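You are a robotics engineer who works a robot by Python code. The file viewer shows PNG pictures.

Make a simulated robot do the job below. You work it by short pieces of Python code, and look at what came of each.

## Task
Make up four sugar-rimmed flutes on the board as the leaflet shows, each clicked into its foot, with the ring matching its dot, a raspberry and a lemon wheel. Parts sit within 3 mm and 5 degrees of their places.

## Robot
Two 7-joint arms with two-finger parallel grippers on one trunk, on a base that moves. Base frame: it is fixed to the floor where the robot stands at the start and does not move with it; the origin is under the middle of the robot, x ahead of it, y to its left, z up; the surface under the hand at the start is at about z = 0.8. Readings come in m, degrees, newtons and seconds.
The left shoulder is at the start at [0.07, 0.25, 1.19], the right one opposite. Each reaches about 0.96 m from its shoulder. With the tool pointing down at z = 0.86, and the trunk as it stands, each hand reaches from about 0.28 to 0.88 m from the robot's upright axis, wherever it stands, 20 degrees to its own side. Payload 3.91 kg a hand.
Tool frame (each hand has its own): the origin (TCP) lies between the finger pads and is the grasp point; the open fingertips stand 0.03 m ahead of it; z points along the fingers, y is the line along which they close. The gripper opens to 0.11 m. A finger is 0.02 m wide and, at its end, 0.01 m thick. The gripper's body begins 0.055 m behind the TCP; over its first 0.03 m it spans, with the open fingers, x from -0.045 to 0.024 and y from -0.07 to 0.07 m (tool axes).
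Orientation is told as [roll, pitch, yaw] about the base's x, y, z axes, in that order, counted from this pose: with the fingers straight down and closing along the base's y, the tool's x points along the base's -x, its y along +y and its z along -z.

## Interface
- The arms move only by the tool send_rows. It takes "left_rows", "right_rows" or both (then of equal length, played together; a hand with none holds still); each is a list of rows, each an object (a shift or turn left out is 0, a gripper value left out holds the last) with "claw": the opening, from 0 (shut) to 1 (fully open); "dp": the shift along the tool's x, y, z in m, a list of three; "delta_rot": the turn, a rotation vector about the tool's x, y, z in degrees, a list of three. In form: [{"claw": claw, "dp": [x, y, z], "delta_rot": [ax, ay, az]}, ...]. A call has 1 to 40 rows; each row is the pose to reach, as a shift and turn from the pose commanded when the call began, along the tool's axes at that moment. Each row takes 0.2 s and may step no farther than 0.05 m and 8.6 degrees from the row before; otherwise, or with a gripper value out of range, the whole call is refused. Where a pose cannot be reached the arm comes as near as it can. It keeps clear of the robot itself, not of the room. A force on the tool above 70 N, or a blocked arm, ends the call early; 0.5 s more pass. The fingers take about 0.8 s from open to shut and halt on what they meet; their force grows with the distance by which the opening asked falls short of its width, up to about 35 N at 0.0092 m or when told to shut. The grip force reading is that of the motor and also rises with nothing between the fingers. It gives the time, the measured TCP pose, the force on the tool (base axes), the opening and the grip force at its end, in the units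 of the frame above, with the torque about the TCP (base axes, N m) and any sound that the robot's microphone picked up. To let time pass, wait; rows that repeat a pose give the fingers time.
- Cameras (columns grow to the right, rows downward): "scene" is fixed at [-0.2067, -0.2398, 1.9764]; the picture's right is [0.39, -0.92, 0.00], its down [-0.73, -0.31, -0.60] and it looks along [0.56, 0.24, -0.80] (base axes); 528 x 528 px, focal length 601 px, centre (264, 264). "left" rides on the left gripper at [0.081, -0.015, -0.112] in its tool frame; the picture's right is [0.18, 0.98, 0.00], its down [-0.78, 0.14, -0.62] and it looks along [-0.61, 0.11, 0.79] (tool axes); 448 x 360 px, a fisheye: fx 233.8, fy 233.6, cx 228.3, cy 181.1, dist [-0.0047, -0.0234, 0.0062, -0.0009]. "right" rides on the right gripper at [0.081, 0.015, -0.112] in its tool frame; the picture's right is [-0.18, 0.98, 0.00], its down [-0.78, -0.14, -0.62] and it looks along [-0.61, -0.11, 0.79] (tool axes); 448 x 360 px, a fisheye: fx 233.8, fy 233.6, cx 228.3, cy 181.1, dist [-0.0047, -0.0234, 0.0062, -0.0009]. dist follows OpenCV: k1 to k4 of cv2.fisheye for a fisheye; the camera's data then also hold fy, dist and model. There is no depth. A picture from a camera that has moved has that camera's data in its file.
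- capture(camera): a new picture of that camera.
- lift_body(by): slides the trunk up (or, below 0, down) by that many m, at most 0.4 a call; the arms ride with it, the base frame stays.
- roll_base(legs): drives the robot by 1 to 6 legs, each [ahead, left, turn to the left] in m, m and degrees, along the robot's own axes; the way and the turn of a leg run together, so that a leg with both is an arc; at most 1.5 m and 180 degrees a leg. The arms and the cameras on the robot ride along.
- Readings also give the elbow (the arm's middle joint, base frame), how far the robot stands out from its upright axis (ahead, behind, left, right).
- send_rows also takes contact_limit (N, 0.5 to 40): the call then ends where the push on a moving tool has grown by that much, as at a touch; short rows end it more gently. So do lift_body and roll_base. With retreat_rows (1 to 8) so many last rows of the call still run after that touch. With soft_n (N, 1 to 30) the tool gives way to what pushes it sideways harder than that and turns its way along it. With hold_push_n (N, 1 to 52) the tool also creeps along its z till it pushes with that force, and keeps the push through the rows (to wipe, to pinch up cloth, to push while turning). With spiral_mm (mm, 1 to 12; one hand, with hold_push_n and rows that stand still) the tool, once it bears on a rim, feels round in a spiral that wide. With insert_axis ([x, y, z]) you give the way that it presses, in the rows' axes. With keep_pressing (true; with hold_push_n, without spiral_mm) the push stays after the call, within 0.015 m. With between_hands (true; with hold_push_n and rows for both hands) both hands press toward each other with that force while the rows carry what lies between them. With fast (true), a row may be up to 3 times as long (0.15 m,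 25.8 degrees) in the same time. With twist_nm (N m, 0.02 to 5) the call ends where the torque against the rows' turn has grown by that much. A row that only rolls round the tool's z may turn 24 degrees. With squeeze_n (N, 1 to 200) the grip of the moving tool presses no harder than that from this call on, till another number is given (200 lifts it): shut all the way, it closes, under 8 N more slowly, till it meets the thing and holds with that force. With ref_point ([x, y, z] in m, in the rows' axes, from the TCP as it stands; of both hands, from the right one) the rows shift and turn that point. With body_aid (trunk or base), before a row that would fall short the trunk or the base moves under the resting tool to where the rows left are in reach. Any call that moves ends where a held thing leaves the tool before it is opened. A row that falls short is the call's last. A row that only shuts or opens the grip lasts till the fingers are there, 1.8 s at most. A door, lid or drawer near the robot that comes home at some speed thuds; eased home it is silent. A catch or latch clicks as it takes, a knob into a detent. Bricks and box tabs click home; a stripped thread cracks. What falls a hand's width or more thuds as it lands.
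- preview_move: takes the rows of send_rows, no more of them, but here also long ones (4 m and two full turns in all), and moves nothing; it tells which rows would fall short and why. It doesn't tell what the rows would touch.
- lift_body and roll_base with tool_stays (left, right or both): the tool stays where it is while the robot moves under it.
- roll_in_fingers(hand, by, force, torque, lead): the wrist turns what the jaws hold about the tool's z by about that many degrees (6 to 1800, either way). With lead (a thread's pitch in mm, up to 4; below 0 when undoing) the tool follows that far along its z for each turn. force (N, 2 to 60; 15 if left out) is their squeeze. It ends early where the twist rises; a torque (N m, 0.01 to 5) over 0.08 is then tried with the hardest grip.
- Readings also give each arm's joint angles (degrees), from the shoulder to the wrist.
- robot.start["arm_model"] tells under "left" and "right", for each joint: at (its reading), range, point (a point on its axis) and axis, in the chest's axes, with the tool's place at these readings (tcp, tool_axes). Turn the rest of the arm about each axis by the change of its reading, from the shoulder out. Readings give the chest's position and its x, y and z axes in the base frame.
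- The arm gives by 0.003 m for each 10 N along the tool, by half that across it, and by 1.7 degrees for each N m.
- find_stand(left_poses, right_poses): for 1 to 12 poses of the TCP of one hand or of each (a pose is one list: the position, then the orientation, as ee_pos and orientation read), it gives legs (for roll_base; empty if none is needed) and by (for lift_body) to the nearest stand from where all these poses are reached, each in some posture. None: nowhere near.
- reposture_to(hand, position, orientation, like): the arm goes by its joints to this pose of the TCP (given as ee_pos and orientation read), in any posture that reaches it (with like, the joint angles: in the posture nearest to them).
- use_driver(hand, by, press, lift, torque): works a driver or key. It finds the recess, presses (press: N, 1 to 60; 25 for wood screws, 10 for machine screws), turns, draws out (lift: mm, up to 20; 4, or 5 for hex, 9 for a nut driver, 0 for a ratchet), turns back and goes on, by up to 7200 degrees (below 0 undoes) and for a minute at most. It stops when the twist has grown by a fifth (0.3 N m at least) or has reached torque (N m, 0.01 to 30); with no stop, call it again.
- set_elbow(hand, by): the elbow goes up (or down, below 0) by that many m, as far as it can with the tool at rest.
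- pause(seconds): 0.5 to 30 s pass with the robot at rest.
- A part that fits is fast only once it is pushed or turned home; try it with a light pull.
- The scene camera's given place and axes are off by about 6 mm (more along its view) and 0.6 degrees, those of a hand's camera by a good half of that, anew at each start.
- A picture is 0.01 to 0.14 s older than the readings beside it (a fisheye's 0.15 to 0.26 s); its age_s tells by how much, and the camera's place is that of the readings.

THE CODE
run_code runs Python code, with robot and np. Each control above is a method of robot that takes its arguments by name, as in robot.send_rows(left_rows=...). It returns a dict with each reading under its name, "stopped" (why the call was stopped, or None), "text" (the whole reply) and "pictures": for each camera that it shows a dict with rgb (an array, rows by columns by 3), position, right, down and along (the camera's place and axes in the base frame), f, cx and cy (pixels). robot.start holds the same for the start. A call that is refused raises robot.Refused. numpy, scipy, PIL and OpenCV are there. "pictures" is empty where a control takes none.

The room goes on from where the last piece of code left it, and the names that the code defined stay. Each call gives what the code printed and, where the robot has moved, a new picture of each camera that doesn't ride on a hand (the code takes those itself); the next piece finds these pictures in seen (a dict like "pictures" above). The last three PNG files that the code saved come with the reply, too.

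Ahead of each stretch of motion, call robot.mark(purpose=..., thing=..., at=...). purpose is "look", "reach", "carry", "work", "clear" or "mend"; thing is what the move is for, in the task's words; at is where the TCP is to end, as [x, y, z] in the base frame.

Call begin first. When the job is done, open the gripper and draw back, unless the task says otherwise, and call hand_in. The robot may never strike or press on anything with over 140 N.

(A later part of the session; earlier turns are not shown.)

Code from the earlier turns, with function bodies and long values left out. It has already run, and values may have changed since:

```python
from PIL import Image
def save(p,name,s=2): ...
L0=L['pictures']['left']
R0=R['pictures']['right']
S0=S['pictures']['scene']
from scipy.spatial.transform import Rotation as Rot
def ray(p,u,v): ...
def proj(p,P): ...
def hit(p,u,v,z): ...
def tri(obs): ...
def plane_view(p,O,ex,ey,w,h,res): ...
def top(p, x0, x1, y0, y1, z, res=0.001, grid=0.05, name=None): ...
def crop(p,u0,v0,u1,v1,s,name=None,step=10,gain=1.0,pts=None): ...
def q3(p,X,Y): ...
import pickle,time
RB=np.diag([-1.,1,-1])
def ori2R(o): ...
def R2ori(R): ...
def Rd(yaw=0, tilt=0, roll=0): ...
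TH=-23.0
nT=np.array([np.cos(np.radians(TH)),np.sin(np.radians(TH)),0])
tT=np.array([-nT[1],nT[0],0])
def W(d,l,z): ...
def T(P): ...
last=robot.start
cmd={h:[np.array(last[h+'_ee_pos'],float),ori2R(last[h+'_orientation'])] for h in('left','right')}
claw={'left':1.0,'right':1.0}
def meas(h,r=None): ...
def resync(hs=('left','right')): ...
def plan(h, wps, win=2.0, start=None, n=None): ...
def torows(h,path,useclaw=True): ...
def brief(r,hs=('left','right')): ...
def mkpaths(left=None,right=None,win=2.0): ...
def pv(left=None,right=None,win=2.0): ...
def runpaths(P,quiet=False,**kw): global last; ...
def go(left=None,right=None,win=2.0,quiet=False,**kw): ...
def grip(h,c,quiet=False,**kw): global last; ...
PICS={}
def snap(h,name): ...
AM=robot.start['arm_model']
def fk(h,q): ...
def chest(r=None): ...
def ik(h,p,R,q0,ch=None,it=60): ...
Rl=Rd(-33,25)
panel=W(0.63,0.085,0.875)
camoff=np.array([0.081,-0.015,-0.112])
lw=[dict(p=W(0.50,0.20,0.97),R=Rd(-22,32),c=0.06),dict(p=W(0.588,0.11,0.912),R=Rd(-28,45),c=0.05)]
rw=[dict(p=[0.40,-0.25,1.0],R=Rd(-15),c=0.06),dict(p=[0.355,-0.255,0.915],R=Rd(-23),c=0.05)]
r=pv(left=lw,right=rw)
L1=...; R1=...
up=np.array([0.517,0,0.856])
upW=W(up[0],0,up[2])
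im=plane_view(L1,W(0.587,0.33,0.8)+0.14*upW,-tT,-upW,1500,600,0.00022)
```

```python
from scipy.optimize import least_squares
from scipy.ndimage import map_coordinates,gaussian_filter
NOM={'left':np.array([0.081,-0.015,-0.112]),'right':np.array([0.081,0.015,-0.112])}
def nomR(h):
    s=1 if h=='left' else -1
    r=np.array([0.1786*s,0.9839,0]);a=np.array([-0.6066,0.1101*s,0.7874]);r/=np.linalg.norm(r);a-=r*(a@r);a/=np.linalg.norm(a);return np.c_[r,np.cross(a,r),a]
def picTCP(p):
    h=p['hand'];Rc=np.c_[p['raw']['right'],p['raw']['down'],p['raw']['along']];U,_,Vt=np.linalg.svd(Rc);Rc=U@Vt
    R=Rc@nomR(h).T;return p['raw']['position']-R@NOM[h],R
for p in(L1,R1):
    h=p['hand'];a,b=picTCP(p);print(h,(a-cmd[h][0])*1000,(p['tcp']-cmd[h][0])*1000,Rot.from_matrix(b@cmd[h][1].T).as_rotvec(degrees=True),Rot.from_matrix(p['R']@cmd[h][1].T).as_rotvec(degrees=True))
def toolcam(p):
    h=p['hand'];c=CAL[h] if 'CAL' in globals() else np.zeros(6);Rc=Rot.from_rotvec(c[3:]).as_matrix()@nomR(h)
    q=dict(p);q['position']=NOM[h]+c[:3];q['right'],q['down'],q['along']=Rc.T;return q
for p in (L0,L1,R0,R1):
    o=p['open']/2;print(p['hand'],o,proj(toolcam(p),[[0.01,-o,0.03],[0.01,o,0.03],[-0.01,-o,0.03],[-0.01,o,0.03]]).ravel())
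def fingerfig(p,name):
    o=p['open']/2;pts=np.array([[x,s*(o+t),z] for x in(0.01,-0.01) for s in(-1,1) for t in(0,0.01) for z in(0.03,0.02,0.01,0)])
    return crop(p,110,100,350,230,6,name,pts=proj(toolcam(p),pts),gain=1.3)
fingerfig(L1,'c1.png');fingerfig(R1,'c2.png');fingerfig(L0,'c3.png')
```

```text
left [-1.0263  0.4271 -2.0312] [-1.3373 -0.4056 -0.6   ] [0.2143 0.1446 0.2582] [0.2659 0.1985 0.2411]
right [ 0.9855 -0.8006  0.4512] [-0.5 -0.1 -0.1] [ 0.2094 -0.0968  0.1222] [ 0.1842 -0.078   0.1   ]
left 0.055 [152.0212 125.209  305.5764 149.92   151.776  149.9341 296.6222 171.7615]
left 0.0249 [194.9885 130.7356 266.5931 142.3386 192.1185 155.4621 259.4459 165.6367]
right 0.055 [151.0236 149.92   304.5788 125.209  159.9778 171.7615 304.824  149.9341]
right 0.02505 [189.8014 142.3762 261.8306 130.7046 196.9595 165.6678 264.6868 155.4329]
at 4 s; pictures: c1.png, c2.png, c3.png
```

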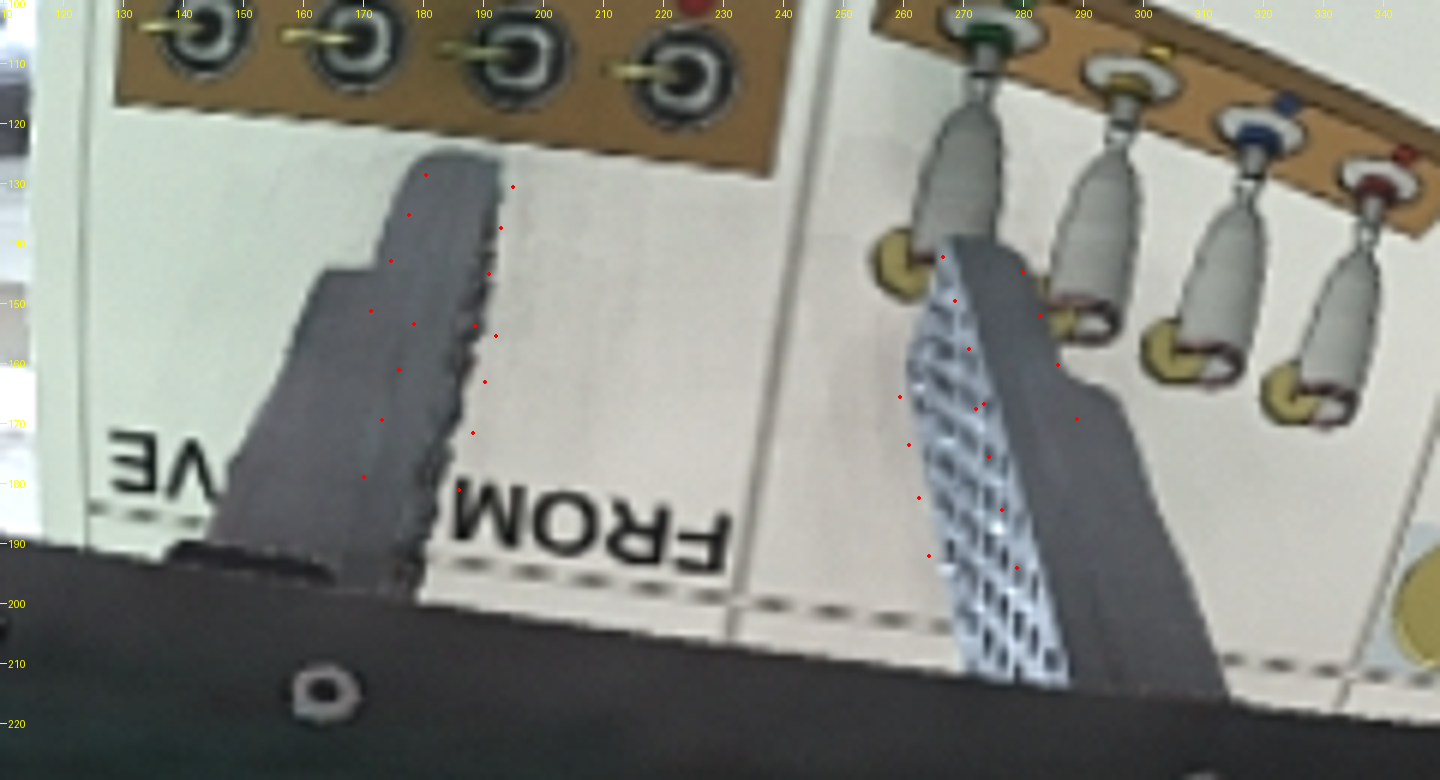

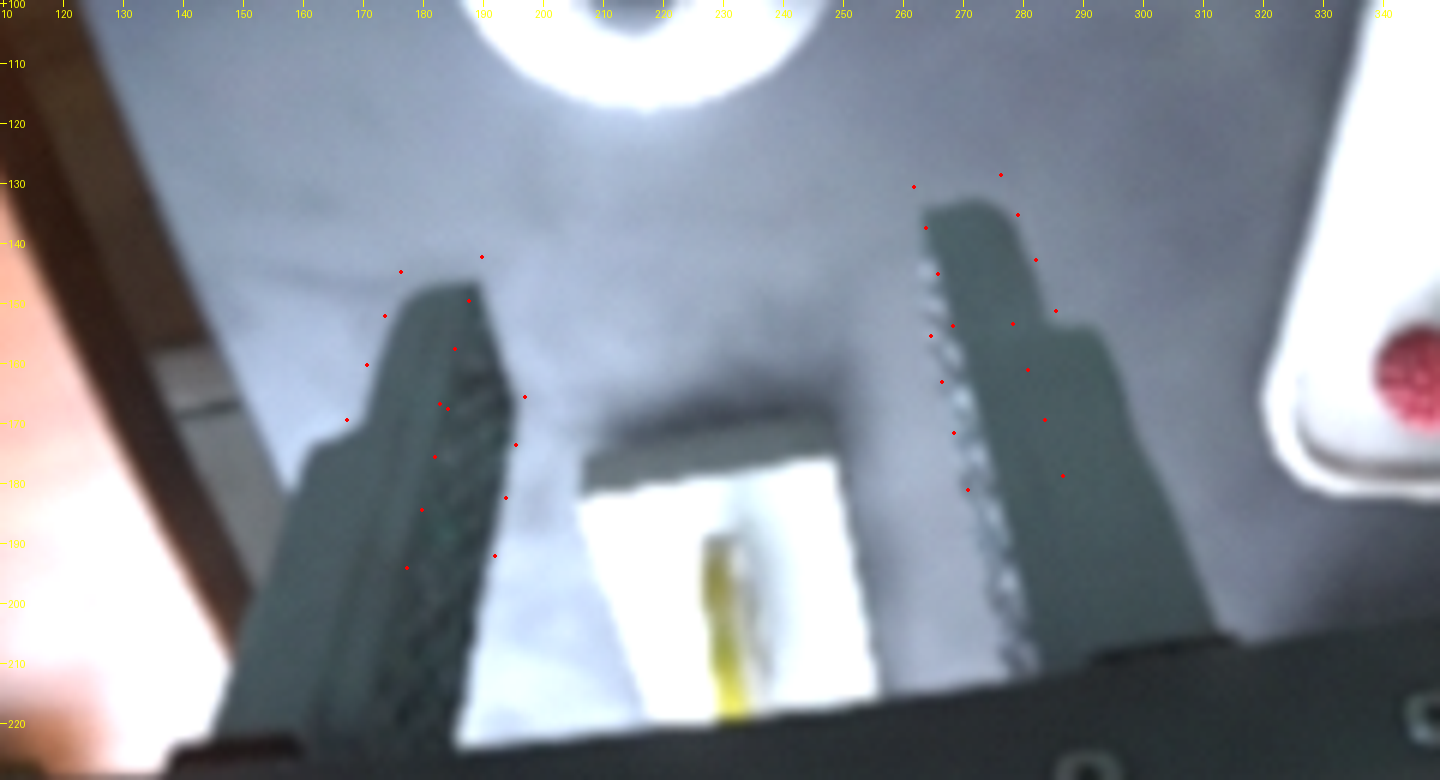

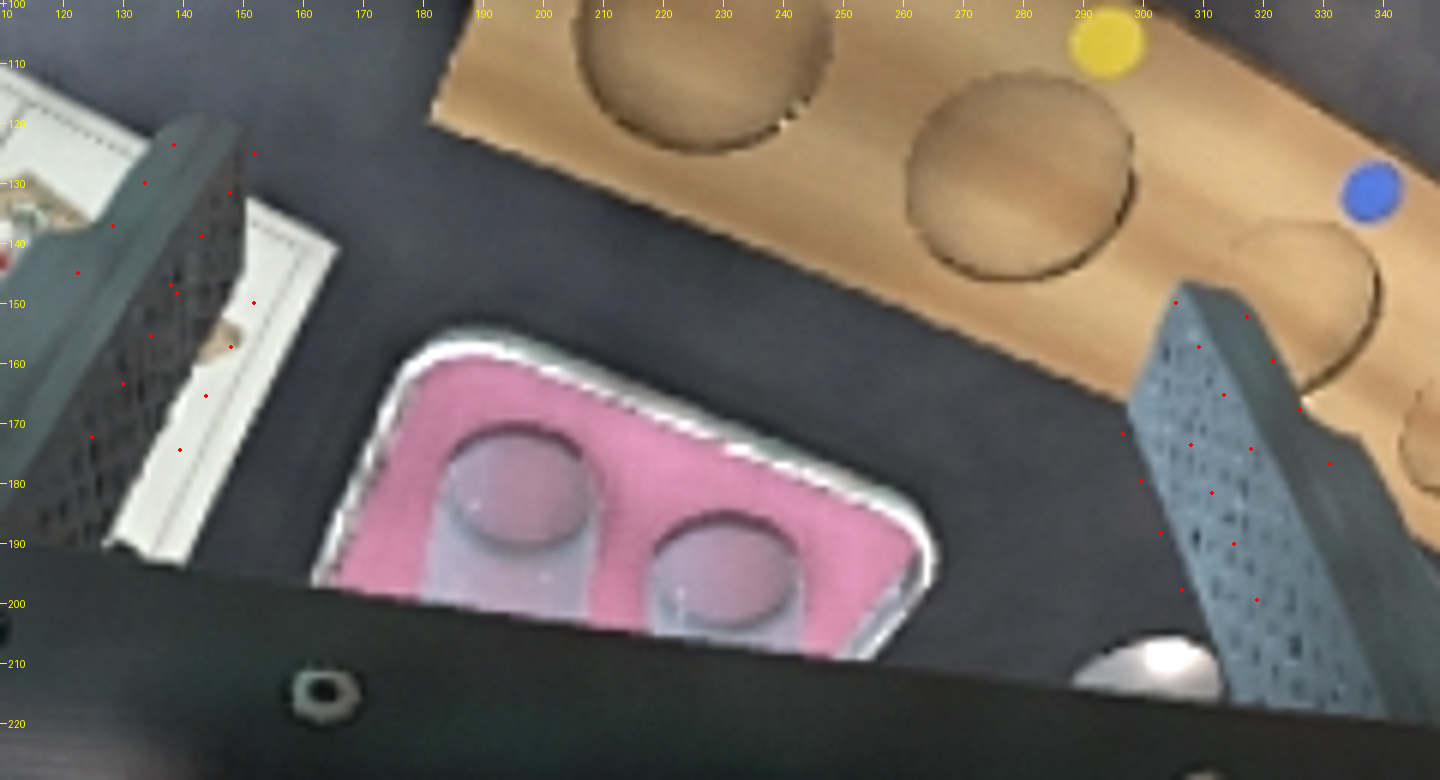

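```python
CAL={k:np.zeros(6) for k in('left','right','scene')}
def basepose(p):
    a,b=picTCP(p);return 0.65*p['tcp']+0.35*a,p['R']
def campose(p,c,dn=None):
    if 'hand' in p:
        h=p['hand'];P,R=p.get('bp') or basepose(p)
        if dn is not None: P=P+dn[:3];R=Rot.from_rotvec(dn[3:]).as_matrix()@R
        Rc=R@Rot.from_rotvec(c[3:]).as_matrix()@nomR(h);return P+R@(NOM[h]+c[:3]),Rc
    Rc=np.c_[p['raw']['right'],p['raw']['down'],p['raw']['along']];return p['raw']['position']+c[:3],Rot.from_rotvec(c[3:]).as_matrix()@Rc
def recal(p):
    if 'hand' in p and 'bp' not in p: p['bp']=basepose(p)
    P,Rc=campose(p,CAL[p.get('hand','scene')],p.get('dn'));p['position']=P;p['right'],p['down'],p['along']=Rc.T
def fitcircle(p,c,r,z,span=0.004,ang=(0,360),sign=0,chan=None,n=72,fixr=False,show=None,it=2):
    img=p['rgb'].astype(float);g=img.mean(2) if chan is None else img@np.array(chan,float)
    g=gaussian_filter(g,0.5);c=np.array(c[:2],float)
    for k in range(it):
        th=np.radians(np.linspace(ang[0],ang[1],n,endpoint=False));rs=r+np.linspace(-span,span,41)
        P=np.stack([c[0]+np.cos(th)[:,None]*rs,c[1]+np.sin(th)[:,None]*rs,np.full((n,41),z)],-1);uv=proj(p,P)
        v=map_coordinates(g,[uv[...,1],uv[...,0]],order=3,mode='nearest');gr=np.gradient(gaussian_filter(v,(0,1.0)),axis=1)
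        sc=abs(gr) if sign==0 else sign*gr;i=np.argmax(sc[:,2:-2],1)+2;E=P[np.arange(n),i,:2];w=np.sqrt(np.clip(sc[np.arange(n),i]/np.median(sc[np.arange(n),i]),0,1))
        f=lambda x:w*(np.linalg.norm(E-x[:2],axis=1)-(r if fixr else x[2]))
        s=least_squares(f,np.r_[c,r],loss='cauchy',f_scale=0.0005,x_scale=0.001);c=s.x[:2];r=r if fixr else s.x[2];span=max(span*0.6,0.002)
    C=np.r_[c,z];res=np.median(abs(f(s.x)))
    if show:
        uv=proj(p,np.c_[E,np.full(n,z)]);u0,v0=np.maximum(uv.min(0)-12,0).astype(int);u1,v1=(uv.max(0)+12).astype(int);crop(p,u0,v0,u1,v1,max(2,int(800/(u1-u0))),show,pts=np.vstack([uv,proj(p,C)]))
    return C,r,res
def blob(p,u,v,chan,rad):
    img=p['rgb'].astype(float);g=img@np.array(chan,float)/(img.sum(2)+30)
    for k in range(3):
        vv,uu=np.mgrid[:g.shape[0],:g.shape[1]];rr=np.hypot(uu-u,vv-v);bg=np.median(g[(rr>rad)&(rr<rad+2)]);fg=np.median(g[rr<rad*0.4])
        w=np.clip(((g-bg)/(fg-bg)-0.25)/0.5,0,1)*(rr<=rad);u=(w*uu).sum()/w.sum();v=(w*vv).sum()/w.sum()
    return u,v
OBS=[];TOBS=[]
def addobs(pic,name,u,v,s=0.4): 
    global OBS
    OBS=[o for o in OBS if not(o[0]==pic and o[1]==name)]+[(pic,name,u,v,s)]
TOBS=[('L1','tip',-1,193.2,125.5),('L1','tip',1,266.8,138.7),('L1','far',1,260.5,160.5),('L0','tip',-1,149.7,119.8),('L0','tip',1,306.3,146),('L0','far',1,297.2,167),('L0','far',-1,150,144),
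('R1','tip',-1,189.2,146.3),('R1','tip',1,263.2,134.3),('R1','far',-1,195.5,167),('R0','tip',-1,151.5,153.3),('R0','tip',1,305.7,128),('R0','far',-1,158.7,173),('R0','far',1,305.7,150)]
for pic,xs in(('L0',[(314,615),(492,647),(934,697),(1068,705)]),('R0',[(312,736),(443,733),(875,689),(1047,657)])):
    for (X,Y),k,s in zip(xs,('s2','s1','s1','s2'),(-1,-1,1,1)): TOBS.append((pic,k,s,X/3-1/3,Y/3-1/3))
RED=(1,-.5,-.5)
for pic,lst in {'S0':{'b1':(942,1020),'b2':(1002,1012),'b3':(1063,1034),'b4':(969,1086)},'L0':{'b1':(160,30),'b2':(117,75)},'R0':{'b2':(868,45),'b3':(790,49)},'R1':{'b1':(1197,356),'b2':(1136,440),'b3':(1041,488),'b4':(1103,294)}}.items():
    for k,(X,Y) in lst.items(): addobs(pic,k,*blob(PICS[pic],X/3-1/3,Y/3-1/3,RED,12 if pic=='R1' else 8),0.5)
for pic,lst in {'S0':{'dg':(582,748),'dy':(491,692),'db':(405,639),'dr':(323,589)},'L0':{'dg':(720,241),'dy':(883,321),'db':(1016,396),'dr':(1114,460)},'R0':{'dg':(1325,212)}}.items():
    for k,(X,Y) in lst.items(): addobs(pic,k,*blob(PICS[pic],X/3-1/3,Y/3-1/3,{'dg':(-1,1,0),'dy':(0,1,-1),'db':(-1,0,1),'dr':(1,-1,0)}[k],8 if pic=='L0' else 5.5),0.3 if pic!='R0' else 0.6)
for pic,(X,Y) in{'S0':(838,938),'L0':(292,75),'R0':(1066,77)}.items():
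    p=PICS[pic];C,r,res=fitcircle(p,hit(p,X/3,Y/3,0.802),0.033,0.802,0.006,sign=-1);print(pic,C,r,res);addobs(pic,'A',*proj(p,C),0.4)
C,r,res=fitcircle(R1,hit(R1,217,85,0.802),0.033,0.802,0.005,sign=-1);print(C,r,res);addobs('R1','B',*proj(R1,C),0.3)
addobs('R1','Btop',214.8,98.8,0.4);addobs('S0','Btop',1120/3-1/3,1239/3-1/3,0.5)
for pic,(X,Y) in{'S0':(840,908),'L0':(252,78),'R0':(1096,80)}.items(): addobs(pic,'Atop',X/3-1/3,Y/3-1/3,0.6)
for k,l in{'leafBL':{'S0':(775,684),'L0':(498,424),'R0':(1212,352)},'leafBR':{'S0':(1156,992),'L0':(40,180),'R0':(718,156),'L1':(1344-968,1080-1000)},'yring':{'L0':(604,47),'R0':(1255,88)}}.items():
    for pic,(X,Y) in l.items(): addobs(pic,k,X/3-1/3,Y/3-1/3,1.0)
SAMEZ=[['b1','b2','b3','b4'],['dg','dy','db','dr'],['A','B','C','D'],['Atop','Btop','Ctop','Dtop']]
SAMEXY=[('A','Atop'),('B','Btop'),('C','Ctop'),('D','Dtop')]
ZFIX={};PT={};EXTRA=[]
def BA(verbose=True):
    global TG
    names=sorted({o[1] for o in OBS});pics=sorted({o[0] for o in OBS if 'hand' in PICS[o[0]]})
    for p in PICS.values(): recal(p)
    X0=[]
    for k in names:
        ob=[(PICS[o[0]],o[2],o[3]) for o in OBS if o[1]==k]
        X0.append(PT[k] if k in PT else (tri(ob)[0] if len(ob)>1 else hit(*ob[0],0.81)))
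    g0=np.array([0.01,0.03,0.0, 0.024,-0.06,0.035,0.058])
    x0=np.r_[CAL['left'],CAL['right'],CAL['scene'],g0,np.zeros(6*len(pics)),np.ravel(X0)]
    def un(x): return {'left':x[:6],'right':x[6:12],'scene':x[12:18]},x[18:25],dict(zip(pics,x[25:25+6*len(pics)].reshape(-1,6))),dict(zip(names,x[25+6*len(pics):].reshape(-1,3)))
    byp={}
    for o in OBS: byp.setdefault(o[0],[]).append(o)
    def f(x,rep=False):
        c,g,dn,P=un(x);res=[]
        for pic,ob in byp.items():
            p=PICS[pic];q=dict(p);q['position'],Rc=campose(p,c[p.get('hand','scene')],dn.get(pic));q['right'],q['down'],q['along']=Rc.T
            e=proj(q,np.array([P[o[1]] for o in ob]))-np.array([o[2:4] for o in ob]);res.append((e/np.array([o[4] for o in ob])[:,None]).ravel())
            if rep: print(pic,{o[1]:tuple(float(t) for t in np.round(ee,1)) for o,ee in zip(ob,e)})
        tc={}
        for h in('left','right'):
            q=dict(L0);Rc=Rot.from_rotvec(c[h][3:]).as_matrix()@nomR(h);q['position']=NOM[h]+c[h][:3];q['right'],q['down'],q['along']=Rc.T;tc[h]=q
        tr=[]
        for pic,k,s,u,v in TOBS:
            p=PICS[pic];o=p['open']/2+g[2]
            X={'tip':[0.01,s*o,g[1]],'far':[-g[0],s*o,g[1]],'s1':[g[3],s*g[5],g[4]],'s2':[g[3],s*g[6],g[4]]}[k]
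            if k=='tip': X[0]=g[0]
            e=proj(tc[p['hand']],X)-[u,v];tr.append(e);res.append(e/{'tip':0.6,'far':1.2}.get(k,0.4))
        if rep: print('tool',np.round(tr,1).tolist())
        res.append((g-g0)/[0.001,0.001,0.0007,0.003,0.01,0.02,0.02])
        for h in('left','right'): res.append(c[h]/np.r_[[0.002]*3,[np.radians(0.3)]*3])
        res.append(c['scene']/np.r_[[0.006]*3,[np.radians(0.5)]*3])
        for d in dn.values(): res.append(d/np.r_[[0.0005]*3,[np.radians(0.1)]*3])
        for grp in SAMEZ:
            z=np.array([P[k][2] for k in grp if k in P])
            if len(z)>1: res.append((z-z.mean())/0.0002)
        for a,b in SAMEXY:
            if a in P and b in P: res.append((P[a]-P[b])[:2]/0.0002)
        for k,(z,s) in ZFIX.items():
            if k in P: res.append([(P[k][2]-z)/s])
        for fn in EXTRA: res.append(np.atleast_1d(fn(P)))
        return np.concatenate(res)
    s=least_squares(f,x0,x_scale=0.001,loss='soft_l1',f_scale=2.0,max_nfev=25);c,TG,dn,P=un(s.x)
    CAL.update({k:v.copy() for k,v in c.items()});PT.update({k:v.copy() for k,v in P.items()})
    for k in pics: PICS[k]['dn']=dn[k].copy()
    for p in PICS.values(): recal(p)
    cov=np.linalg.pinv(s.jac.T@s.jac);sd=un(np.sqrt(np.diag(cov)))
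    if verbose: f(s.x,True)
    for h in c: print(h,np.round(c[h][:3]*1000,1),np.round(np.degrees(c[h][3:]),2),'sd',np.round(sd[0][h][:3]*1000,1),np.round(np.degrees(sd[0][h][3:]),2))
    print('tool geo',TG,'cost',s.cost,len(s.fun)-len(s.x))
    for k in names: print(k,P[k],'T',T(P[k])[:2],'sd',np.round(sd[3][k]*1000,1))
t0=time.time();BA();print(time.time()-t0)
```

```text
S0 [0.4983 0.0215 0.802 ] 0.03334871332448155 0.0001884943544818475
L0 [0.4934 0.0211 0.802 ] 0.03286005376816913 0.00017039814110432483
R0 [0.5025 0.0194 0.802 ] 0.03365070505046477 0.00024808151567778935
[ 0.3312 -0.2519  0.802 ] 0.03351632941447644 0.0001434986608553901
S0 {'b1': (-0.0, -0.3), 'b2': (0.1, -0.1), 'b3': (0.2, -0.1), 'b4': (-0.1, -0.1), 'dg': (-0.0, -0.0), 'dy': (0.1, -0.1), 'db': (0.0, 0.1), 'dr': (0.0, 0.0), 'A': (-0.0, 0.1), 'Btop': (0.1, 0.2), 'Atop': (-0.3, 0.0), 'leafBL': (-0.7, -0.0), 'leafBR': (-0.5, 1.1)}
L0 {'b1': (-0.2, 0.1), 'b2': (-0.3, 0.0), 'dg': (0.0, 0.0), 'dy': (0.1, -0.1), 'db': (0.0, 0.0), 'dr': (0.0, 0.0), 'A': (-0.1, -0.0), 'Atop': (-0.1, 0.2), 'leafBL': (-0.3, -0.0), 'leafBR': (-0.7, -0.4), 'yring': (-0.0, 0.3)}
R0 {'b2': (0.3, 0.0), 'b3': (0.3, -0.1), 'dg': (-0.2, -0.2), 'A': (-0.1, -0.0), 'Atop': (0.3, 0.1), 'leafBL': (-0.3, 0.3), 'leafBR': (-0.1, 0.4), 'yring': (0.1, -0.4)}
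R1 {'b1': (-0.1, -0.2), 'b2': (-0.1, -0.1), 'b3': (-0.2, -0.1), 'b4': (-0.1, -0.0), 'B': (0.0, 0.1), 'Btop': (0.0, -0.1)}
L1 {'leafBR': (0.3, 0.3)}
tool [[0.0, 0.3], [0.3, -0.6], [-0.2, -0.5], [0.5, 0.5], [-0.2, 0.0], [0.5, -0.5], [-0.1, -0.4], [0.3, -0.5], [0.1, -0.2], [0.6, 0.3], [-0.6, -0.1], [0.2, 0.6], [0.5, 0.3], [0.3, 1.4], [0.1, 0.0], [-0.2, -0.3], [0.1, 0.2], [-0.1, 0.2], [-0.0, 0.4], [0.1, -0.1], [-0.3, -0.3], [0.2, 0.1]]
left [-3.2  0.7 -0.5] [-0.03 -0.2  -0.19] sd [0.7 0.4 1. ] [0.11 0.2  0.12]
right [ 1.1 -0.   0.8] [ 0.02  0.16 -0.07] sd [0.7 0.4 1. ] [0.11 0.19 0.12]
scene [ 2.   2.1 -1.9] [-0.08 -0.   -0.14] sd [4.6 4.4 4.5] [0.18 0.23 0.14]
tool geo [ 0.0093  0.0301  0.0007  0.0234 -0.0641  0.0247  0.0449] cost 14.886287426166586 93
A [0.4997 0.0196 0.8018] T [0.4523 0.2132] sd [1.2 0.8 1.7]
Atop [0.4997 0.0195 0.8417] T [0.4523 0.2132] sd [1.2 0.8 1.7]
B [ 0.328  -0.2508  0.8018] T [ 0.3999 -0.1027] sd [0.8 0.8 1.7]
Btop [ 0.328  -0.2508  0.8417] T [ 0.4    -0.1027] sd [0.8 0.8 1.7]
b1 [ 0.4574 -0.0806  0.8101] T [0.4525 0.1045] sd [1.2 0.9 1.5]
b2 [ 0.4806 -0.119   0.81  ] T [0.4889 0.0782] sd [1.2 0.8 1.5]
b3 [ 0.4803 -0.1662  0.8101] T [0.5071 0.0347] sd [1.3 0.8 1.5]
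b4 [ 0.4128 -0.1172  0.8101] T [0.4258 0.0534] sd [1.1 0.9 1.5]
db [0.6218 0.4689 0.8226] T [0.3892 0.6746] sd [1.7 1.7 2.2]
dg [0.5742 0.2752 0.8226] T [0.421  0.4777] sd [1.3 0.9 2.2]
dr [0.6458 0.5659 0.8226] T [0.3734 0.7733] sd [1.9 2.1 2.2]
dy [0.5978 0.3721 0.8226] T [0.4049 0.5761] sd [1.5 1.2 2.2]
leafBL [0.7117 0.1648 0.8059] T [0.5907 0.4298] sd [2.8 1.7 3.8]
leafBR [ 0.5434 -0.2194  0.8028] T [0.5859 0.0104] sd [1.4 1.5 1.9]
yring [0.4828 0.1995 0.8066] T [0.3664 0.3723] sd [1.8 1.5 4. ]
6.233886480331421
at 4 s; pictures: none, as the robot has not moved
```

```python
A=PT['A'].copy();B=PT['B'].copy()
def at(P,z): return np.array([P[0],P[1],z])
lw=[dict(p=at(A,0.925)+W(0.02,-0.02,0),R=Rd(-23,8),c=0.04),dict(p=at(A,0.89),R=Rd(-23),c=0.036),dict(p=at(A,0.85),v=0.025)]
rw=[dict(p=at(B,0.89),R=Rd(-23),c=0.036),dict(p=at(B,0.85),v=0.025)]
r=pv(left=lw,right=rw)
if 'short' not in r['text']:
    robot.mark(purpose='reach',thing='feet',at=list(at(A,0.85)))
    go(left=lw,right=rw)
    L2=snap('left','L2');R2=snap('right','R2')
    for p,P,n in((L2,A,'c1.png'),(R2,B,'c2.png')):
        crop(p,150,60,310,220,6,n,pts=proj(p,[at(P,0.8417),at(P,0.802)]))
        C,rr,res=fitcircle(p,P,0.0335,0.802,0.003,sign=-1,ang=(157-60,157+60),fixr=True);print(C,rr,res,C-P)
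```

```text
rows 10 every row is in reach
t 6.5 stopped None
left p [0.4991 0.0193 0.8516] T [0.4519 0.2128 0.8516] ori [-0.1, 0.3, -23.3] err mm [-0.6 -0.3  1.6] deg 0.44 
   F [0.4, 0.1, -0.3] tq [0.03, 0.05, -0.02] open 0.0361 grip 0.2 q [69.1, 22.2, -87.6, 103.9, -110.0, 89.2, -121.8] elbowT [0.2412 0.5172 1.0569]
right p [ 0.3283 -0.2518  0.8502] T [ 0.4006 -0.1035  0.8502] ori [0.0, 0.2, -22.8] err mm [ 0.3 -1.   0.2] deg 0.28 
   F [-0.1, -0.9, 0.3] tq [-0.02, 0.01, 0.01] open 0.0358 grip 0.1 q [59.3, 65.3, -89.3, 141.4, -119.5, 83.2, -79.4] elbowT [ 0.4462 -0.4681  1.0945]
  >> left joints allow a turn about the tool's z of: [50.0, -310.0]
  >> right joints allow a turn about the tool's z of: [260.0, -100.0]
  ** left joints allow a turn about the tool's z of [50.0, -310.0]
  ** right joints allow a turn about the tool's z of [260.0, -100.0]
[0.5004 0.019  0.802 ] 0.0335 9.649617405381295e-05 [ 0.0007 -0.0005  0.0002]
[ 0.3303 -0.2524  0.802 ] 0.0335 0.0004883187221526173 [ 0.0022 -0.0015  0.0002]
at 7 s; pictures: scene, c1.png, c2.png
```

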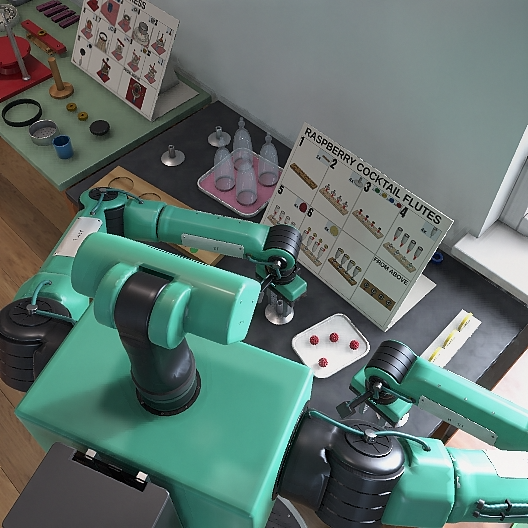

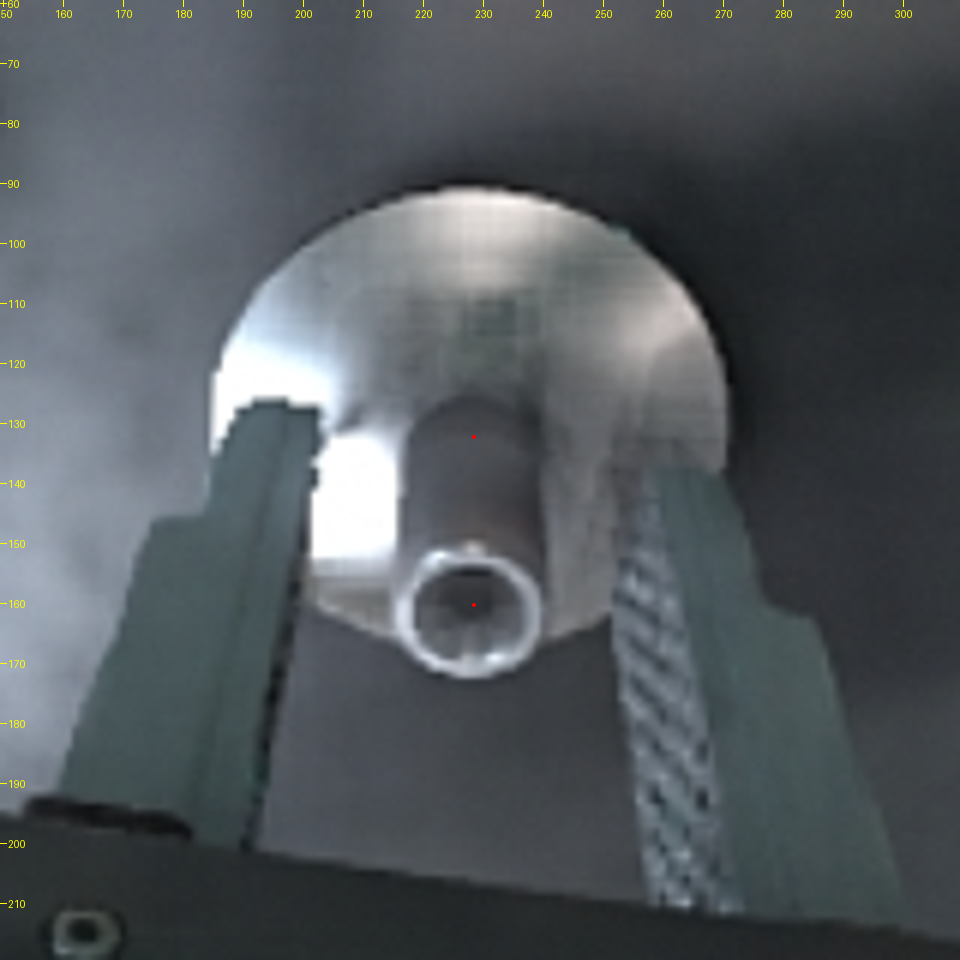

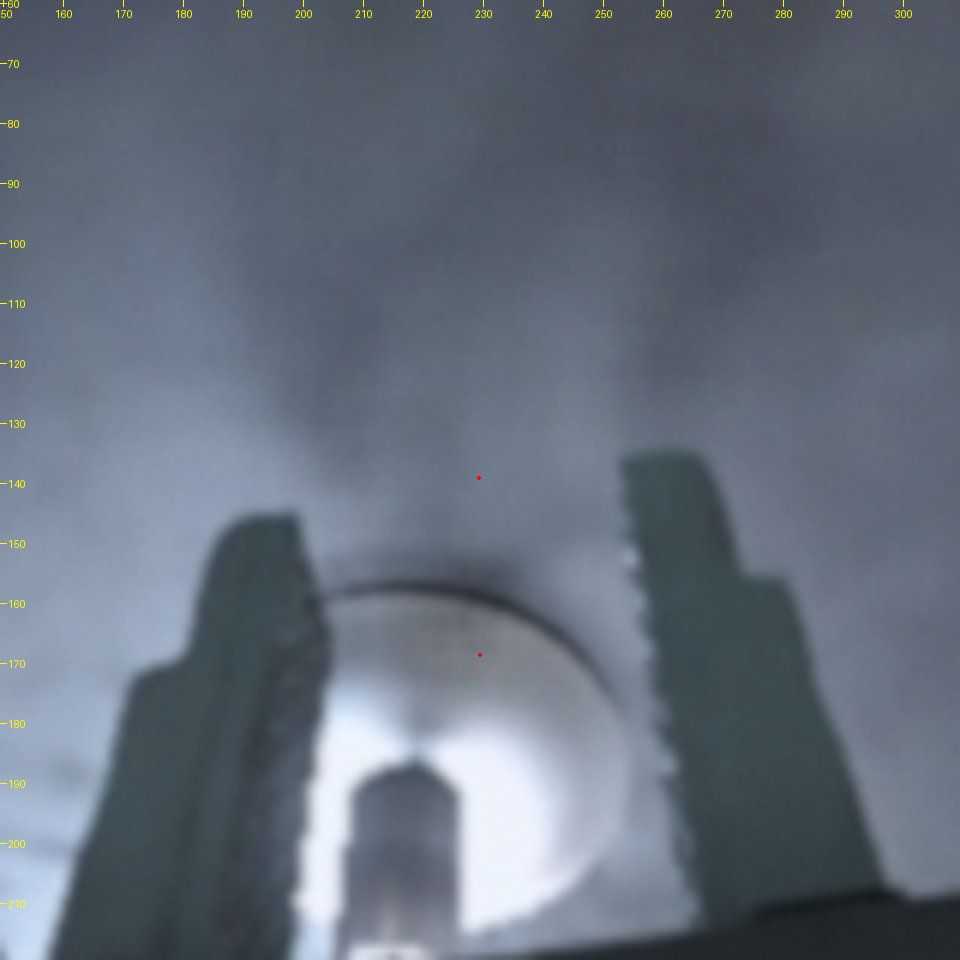

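```python
print(R2['age_s'],R2['raw'],R2['tcp'],last['text'])
R2b=snap('right','R2b');S2=snap('scene','S2')
save(R2,'R2.png',2);save(R2b,'R2b.png',2);crop(S2,320,340,460,460,8,'c1.png',pts=proj(S2,[at(B,0.8417),at(B,0.802)]))
print(R2b['age_s'],R2b['raw'])
```

```text
0.241 {'position': array([ 0.2583, -0.2062,  0.9624]), 'right': array([ 0.5456,  0.838 , -0.0001]), 'down': array([ 0.6618, -0.4308,  0.6135]), 'along': array([ 0.5141, -0.3348, -0.7897])} [ 0.3283 -0.2518  0.8502] time_s: 6.5
left_ee_pos: [0.4991, 0.0193, 0.8516]
left_orientation: [-0.1, 0.3, -23.3]
left_wrist_force: [0.4, 0.1, -0.3]
left_ft_torque: [0.03, 0.05, -0.02]
left_opening: 0.0361
left_grip_force: 0.2
left_joint angles: [69.1, 22.2, -87.6, 103.9, -110.0, 89.2, -121.8]
left_elbow: [0.4241, 0.3818, 1.0569]
right_ee_pos: [0.3283, -0.2518, 0.8502]
right_orientation: [0.0, 0.2, -22.8]
right_wrist_force: [-0.1, -0.9, 0.3]
right_ft_torque: [-0.02, 0.01, 0.01]
right_opening: 0.0358
right_grip_force: 0.1
right_joint angles: [59.3, 65.3, -89.3, 141.4, -119.5, 83.2, -79.4]
right_elbow: [0.2278, -0.6052, 1.0945]
left joints allow a turn about the tool's z of: [50.0, -310.0]
right joints allow a turn about the tool's z of: [260.0, -100.0]
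trunk travel left (down, up): [-0.625, 0.315]
robot x, y, heading: [0.0021, 0.0005, -0.0]
stands out: [0.548, 0.29, 0.445, 0.673]
chest position: [0.0044, -0.0015, 1.1886]
chest axes: [[1.0, 0.0, -0.0033], [0.0, 1.0, 0.001], [0.0033, -0.001, 1.0]]
0.241 {'position': array([ 0.2583, -0.2062,  0.9624]), 'right': array([ 0.5456,  0.838 , -0.0001]), 'down': array([ 0.6618, -0.4308,  0.6135]), 'along': array([ 0.5141, -0.3348, -0.7897])}
at 7 s; pictures: R2.png, R2b.png, c1.png
```

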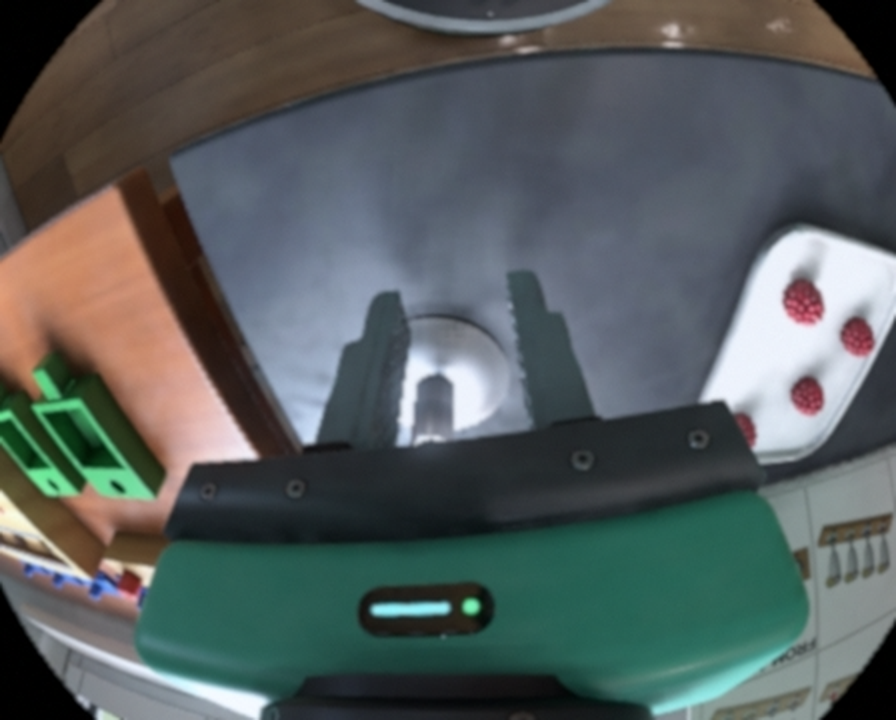

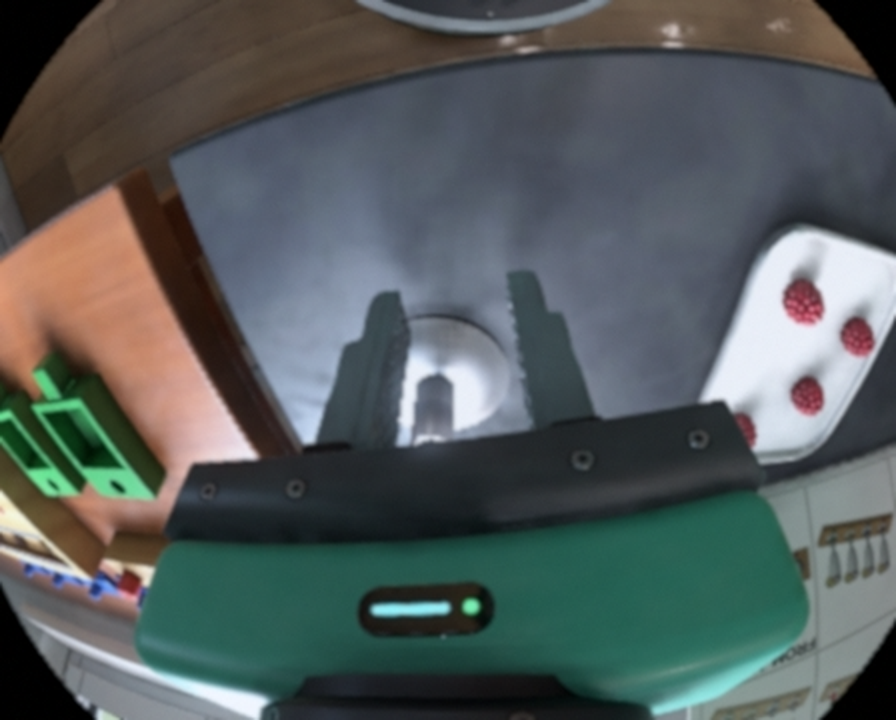

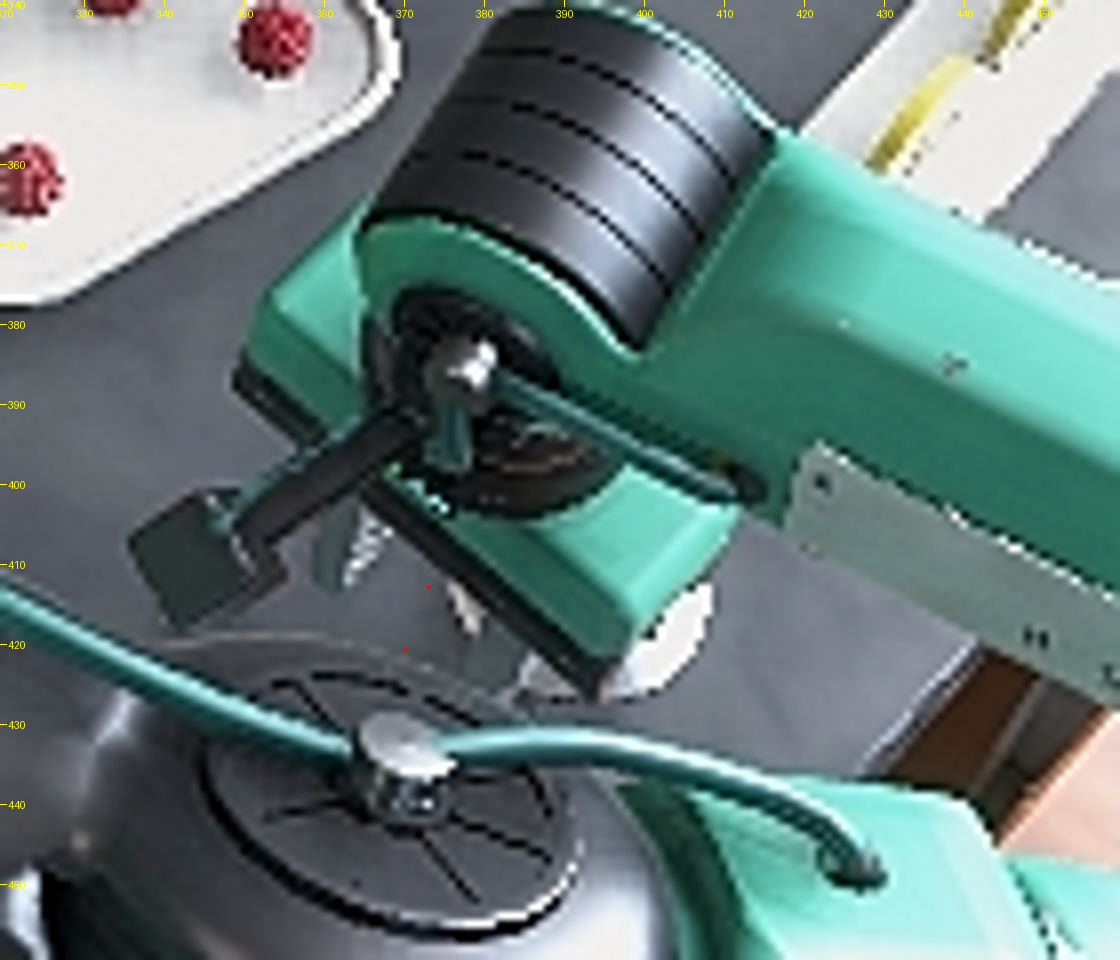

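```python
c0=hit(R2,219,189,0.802)
C,rr,res=fitcircle(R2,c0,0.0335,0.802,0.005,sign=-1,ang=(50,165),fixr=True,show='c1.png');print(C,T(C),rr,res,T(C-B))
C2,rr,res=fitcircle(R2,C,0.0335,0.802,0.003,sign=-1,ang=(20,165),fixr=False);print(C2,T(C2),rr,res)
crop(R2,180,140,270,230,10,'c2.png',pts=proj(R2,[[C[0]+r*np.cos(a),C[1]+r*np.sin(a),z] for r,z in((0.0335,0.802),(0.008,0.8417),(0.008,0.812)) for a in np.linspace(0,6.28,24)]))
for k in('b1','b2','b4'):
    u,v=proj(R2,PT[k]);print(k,(u,v),blob(R2,u,v,RED,13))
print(T(hit(S2,396,415,0.802)))
print([T(x[0]) for x in mkpaths(left=lw,right=rw)['right']][:1])
```

```text
[ 0.3648 -0.2878  0.802 ] [ 0.4483 -0.1224  0.802 ] 0.0335 0.00012553475801924466 [ 0.0484 -0.0197  0.0002]
[ 0.3647 -0.2873  0.802 ] [ 0.448 -0.122  0.802] 0.033063073509102855 0.00010683475517149111
b1 (np.float64(428.85003112035304), np.float64(167.44810694334026)) (np.float64(428.52070916799363), np.float64(168.3370762376808))
b2 (np.float64(403.9496924419394), np.float64(196.8031680892725)) (np.float64(403.5913678079391), np.float64(197.7805834894968))
b4 (np.float64(401.90678577822916), np.float64(150.09623431334458)) (np.float64(401.32840539900707), np.float64(151.05119298899925))
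[ 0.4475 -0.1316  0.802 ]
[array([ 0.3999, -0.1027,  0.8546])]
at 7 s; pictures: c1.png, c2.png
```

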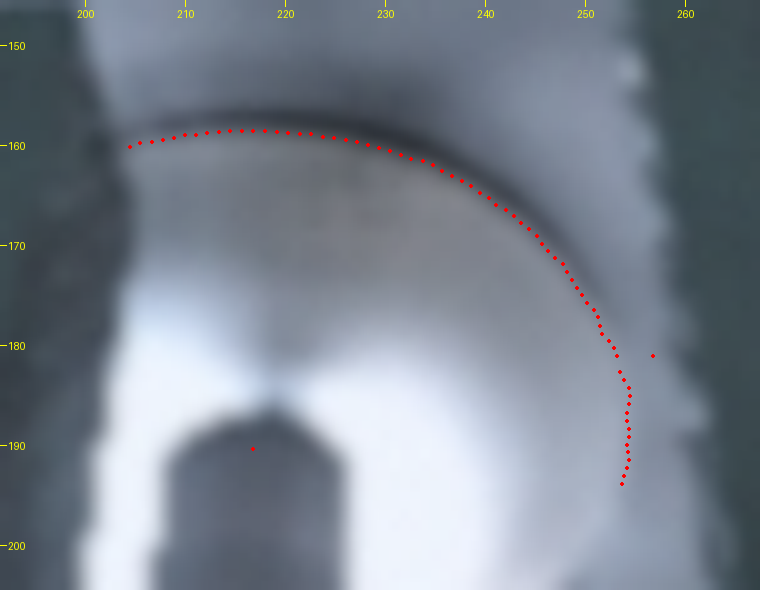

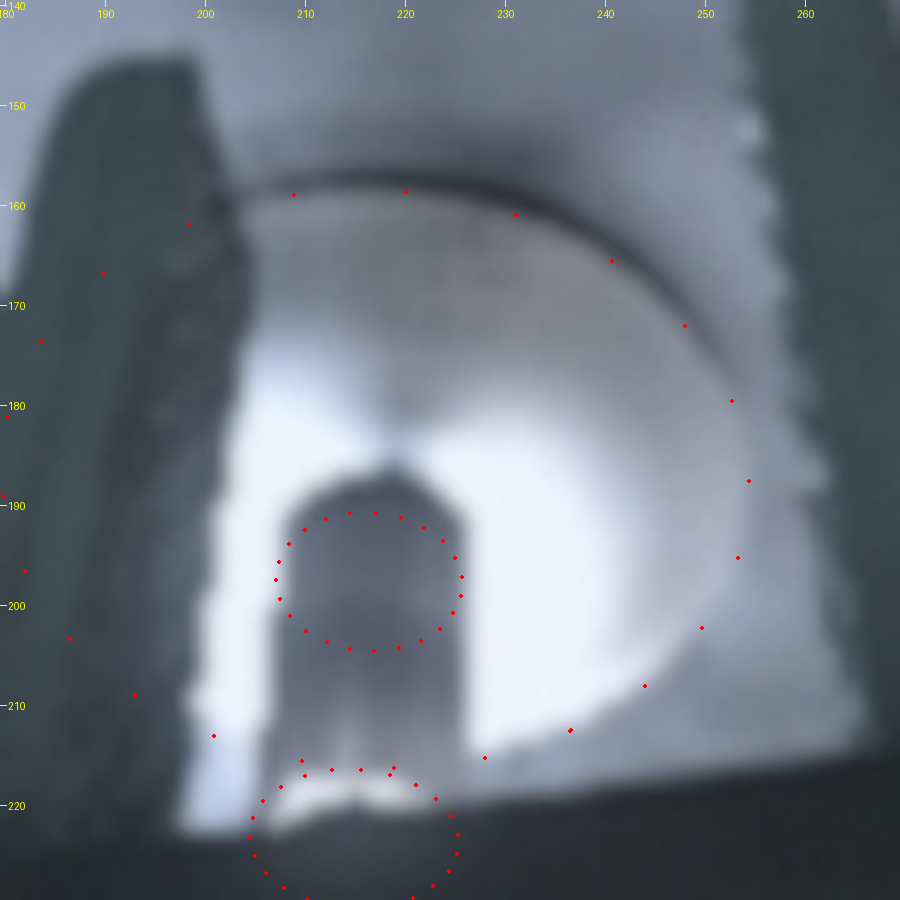

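```python
Bold=B.copy();B=W(0.4475,-0.1218,0.802)
robot.mark(purpose='mend',thing='foot that shifted',at=list(at(B,0.85)))
go(right=[dict(p=W(0.412,-0.1215,0.851),v=0.02),dict(p=at(B,0.85),v=0.022)],win=1.2)
R3=snap('right','R3')
crop(R3,150,60,310,220,6,'c2.png',pts=proj(R3,[at(B,0.8417),at(B,0.802)]))
C,rr,res=fitcircle(R3,B,0.0335,0.802,0.003,sign=-1,ang=(157-80,157+80),fixr=True);print(C,rr,res,T(C-B))
```

```text
t 7.7 stopped None
right p [ 0.3633 -0.2881  0.8494] T [ 0.447  -0.1232  0.8494] ori [0.0, 0.2, -22.8] err mm [-1.  -1.1 -0.6] deg 0.28 
   F [-0.6, 0.5, -0.6] tq [0.01, 0.01, 0.03] open 0.0358 grip 0.0 q [62.2, 69.5, -89.4, 135.7, -115.2, 79.5, -88.6] elbowT [ 0.4354 -0.4865  1.1161]
  >> right joints allow a turn about the tool's z of: [260.0, -80.0]
  ** right joints allow a turn about the tool's z of [260.0, -80.0]
[ 0.3677 -0.2884  0.802 ] 0.0335 0.00016557669693726892 [ 0.0037 -0.      0.    ]
at 8 s; pictures: scene, c2.png
```

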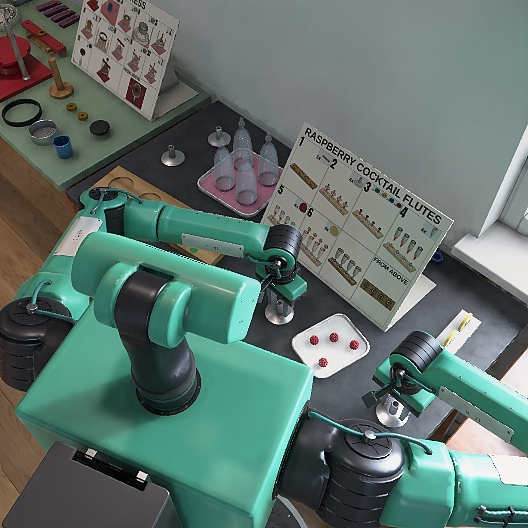

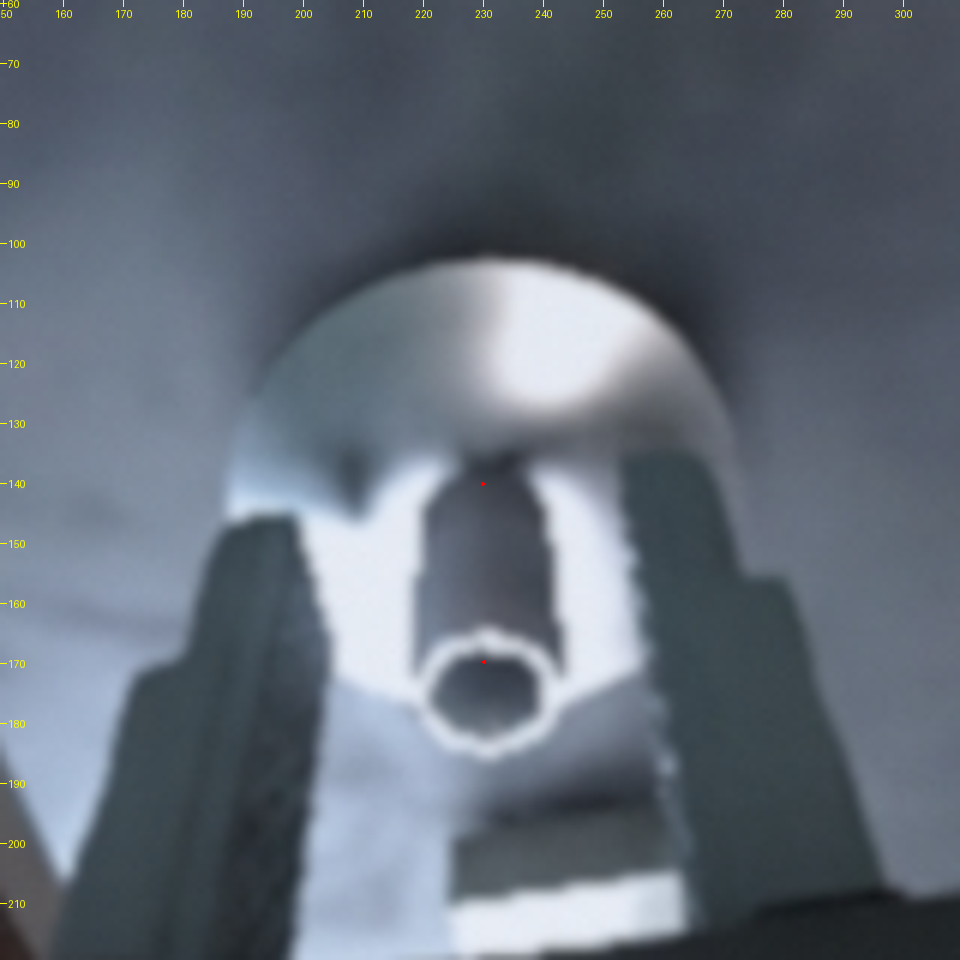

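```python
R3b=snap('right','R3b');L2b=snap('left','L2b')
print(R3['age_s'],R3b['age_s'],R3['raw']['position'],R3b['raw']['position'],L2['raw']['position'],L2b['raw']['position'])
for p,P in((R3b,B),(L2b,A)):
    C,rr,res=fitcircle(p,P,0.0335,0.802,0.005,sign=-1,ang=(157-80,157+80),fixr=True);print(C,rr,res,T(C-P))
crop(R3b,150,60,310,220,6,'c2.png',pts=proj(R3b,[at(B,0.8417),at(B,0.802)]))
```

```text
0.232 0.232 [ 0.2955 -0.2427  0.9614] [ 0.2955 -0.2427  0.9614] [0.4203 0.0376 0.9616] [0.4205 0.0376 0.9617]
[ 0.3677 -0.2884  0.802 ] 0.0335 0.0001657498015830991 [0.0037 0.     0.    ]
[0.5    0.0191 0.802 ] 0.0335 0.00013659341861320612 [ 0.0005 -0.0003  0.0002]
at 8 s; pictures: c2.png
```

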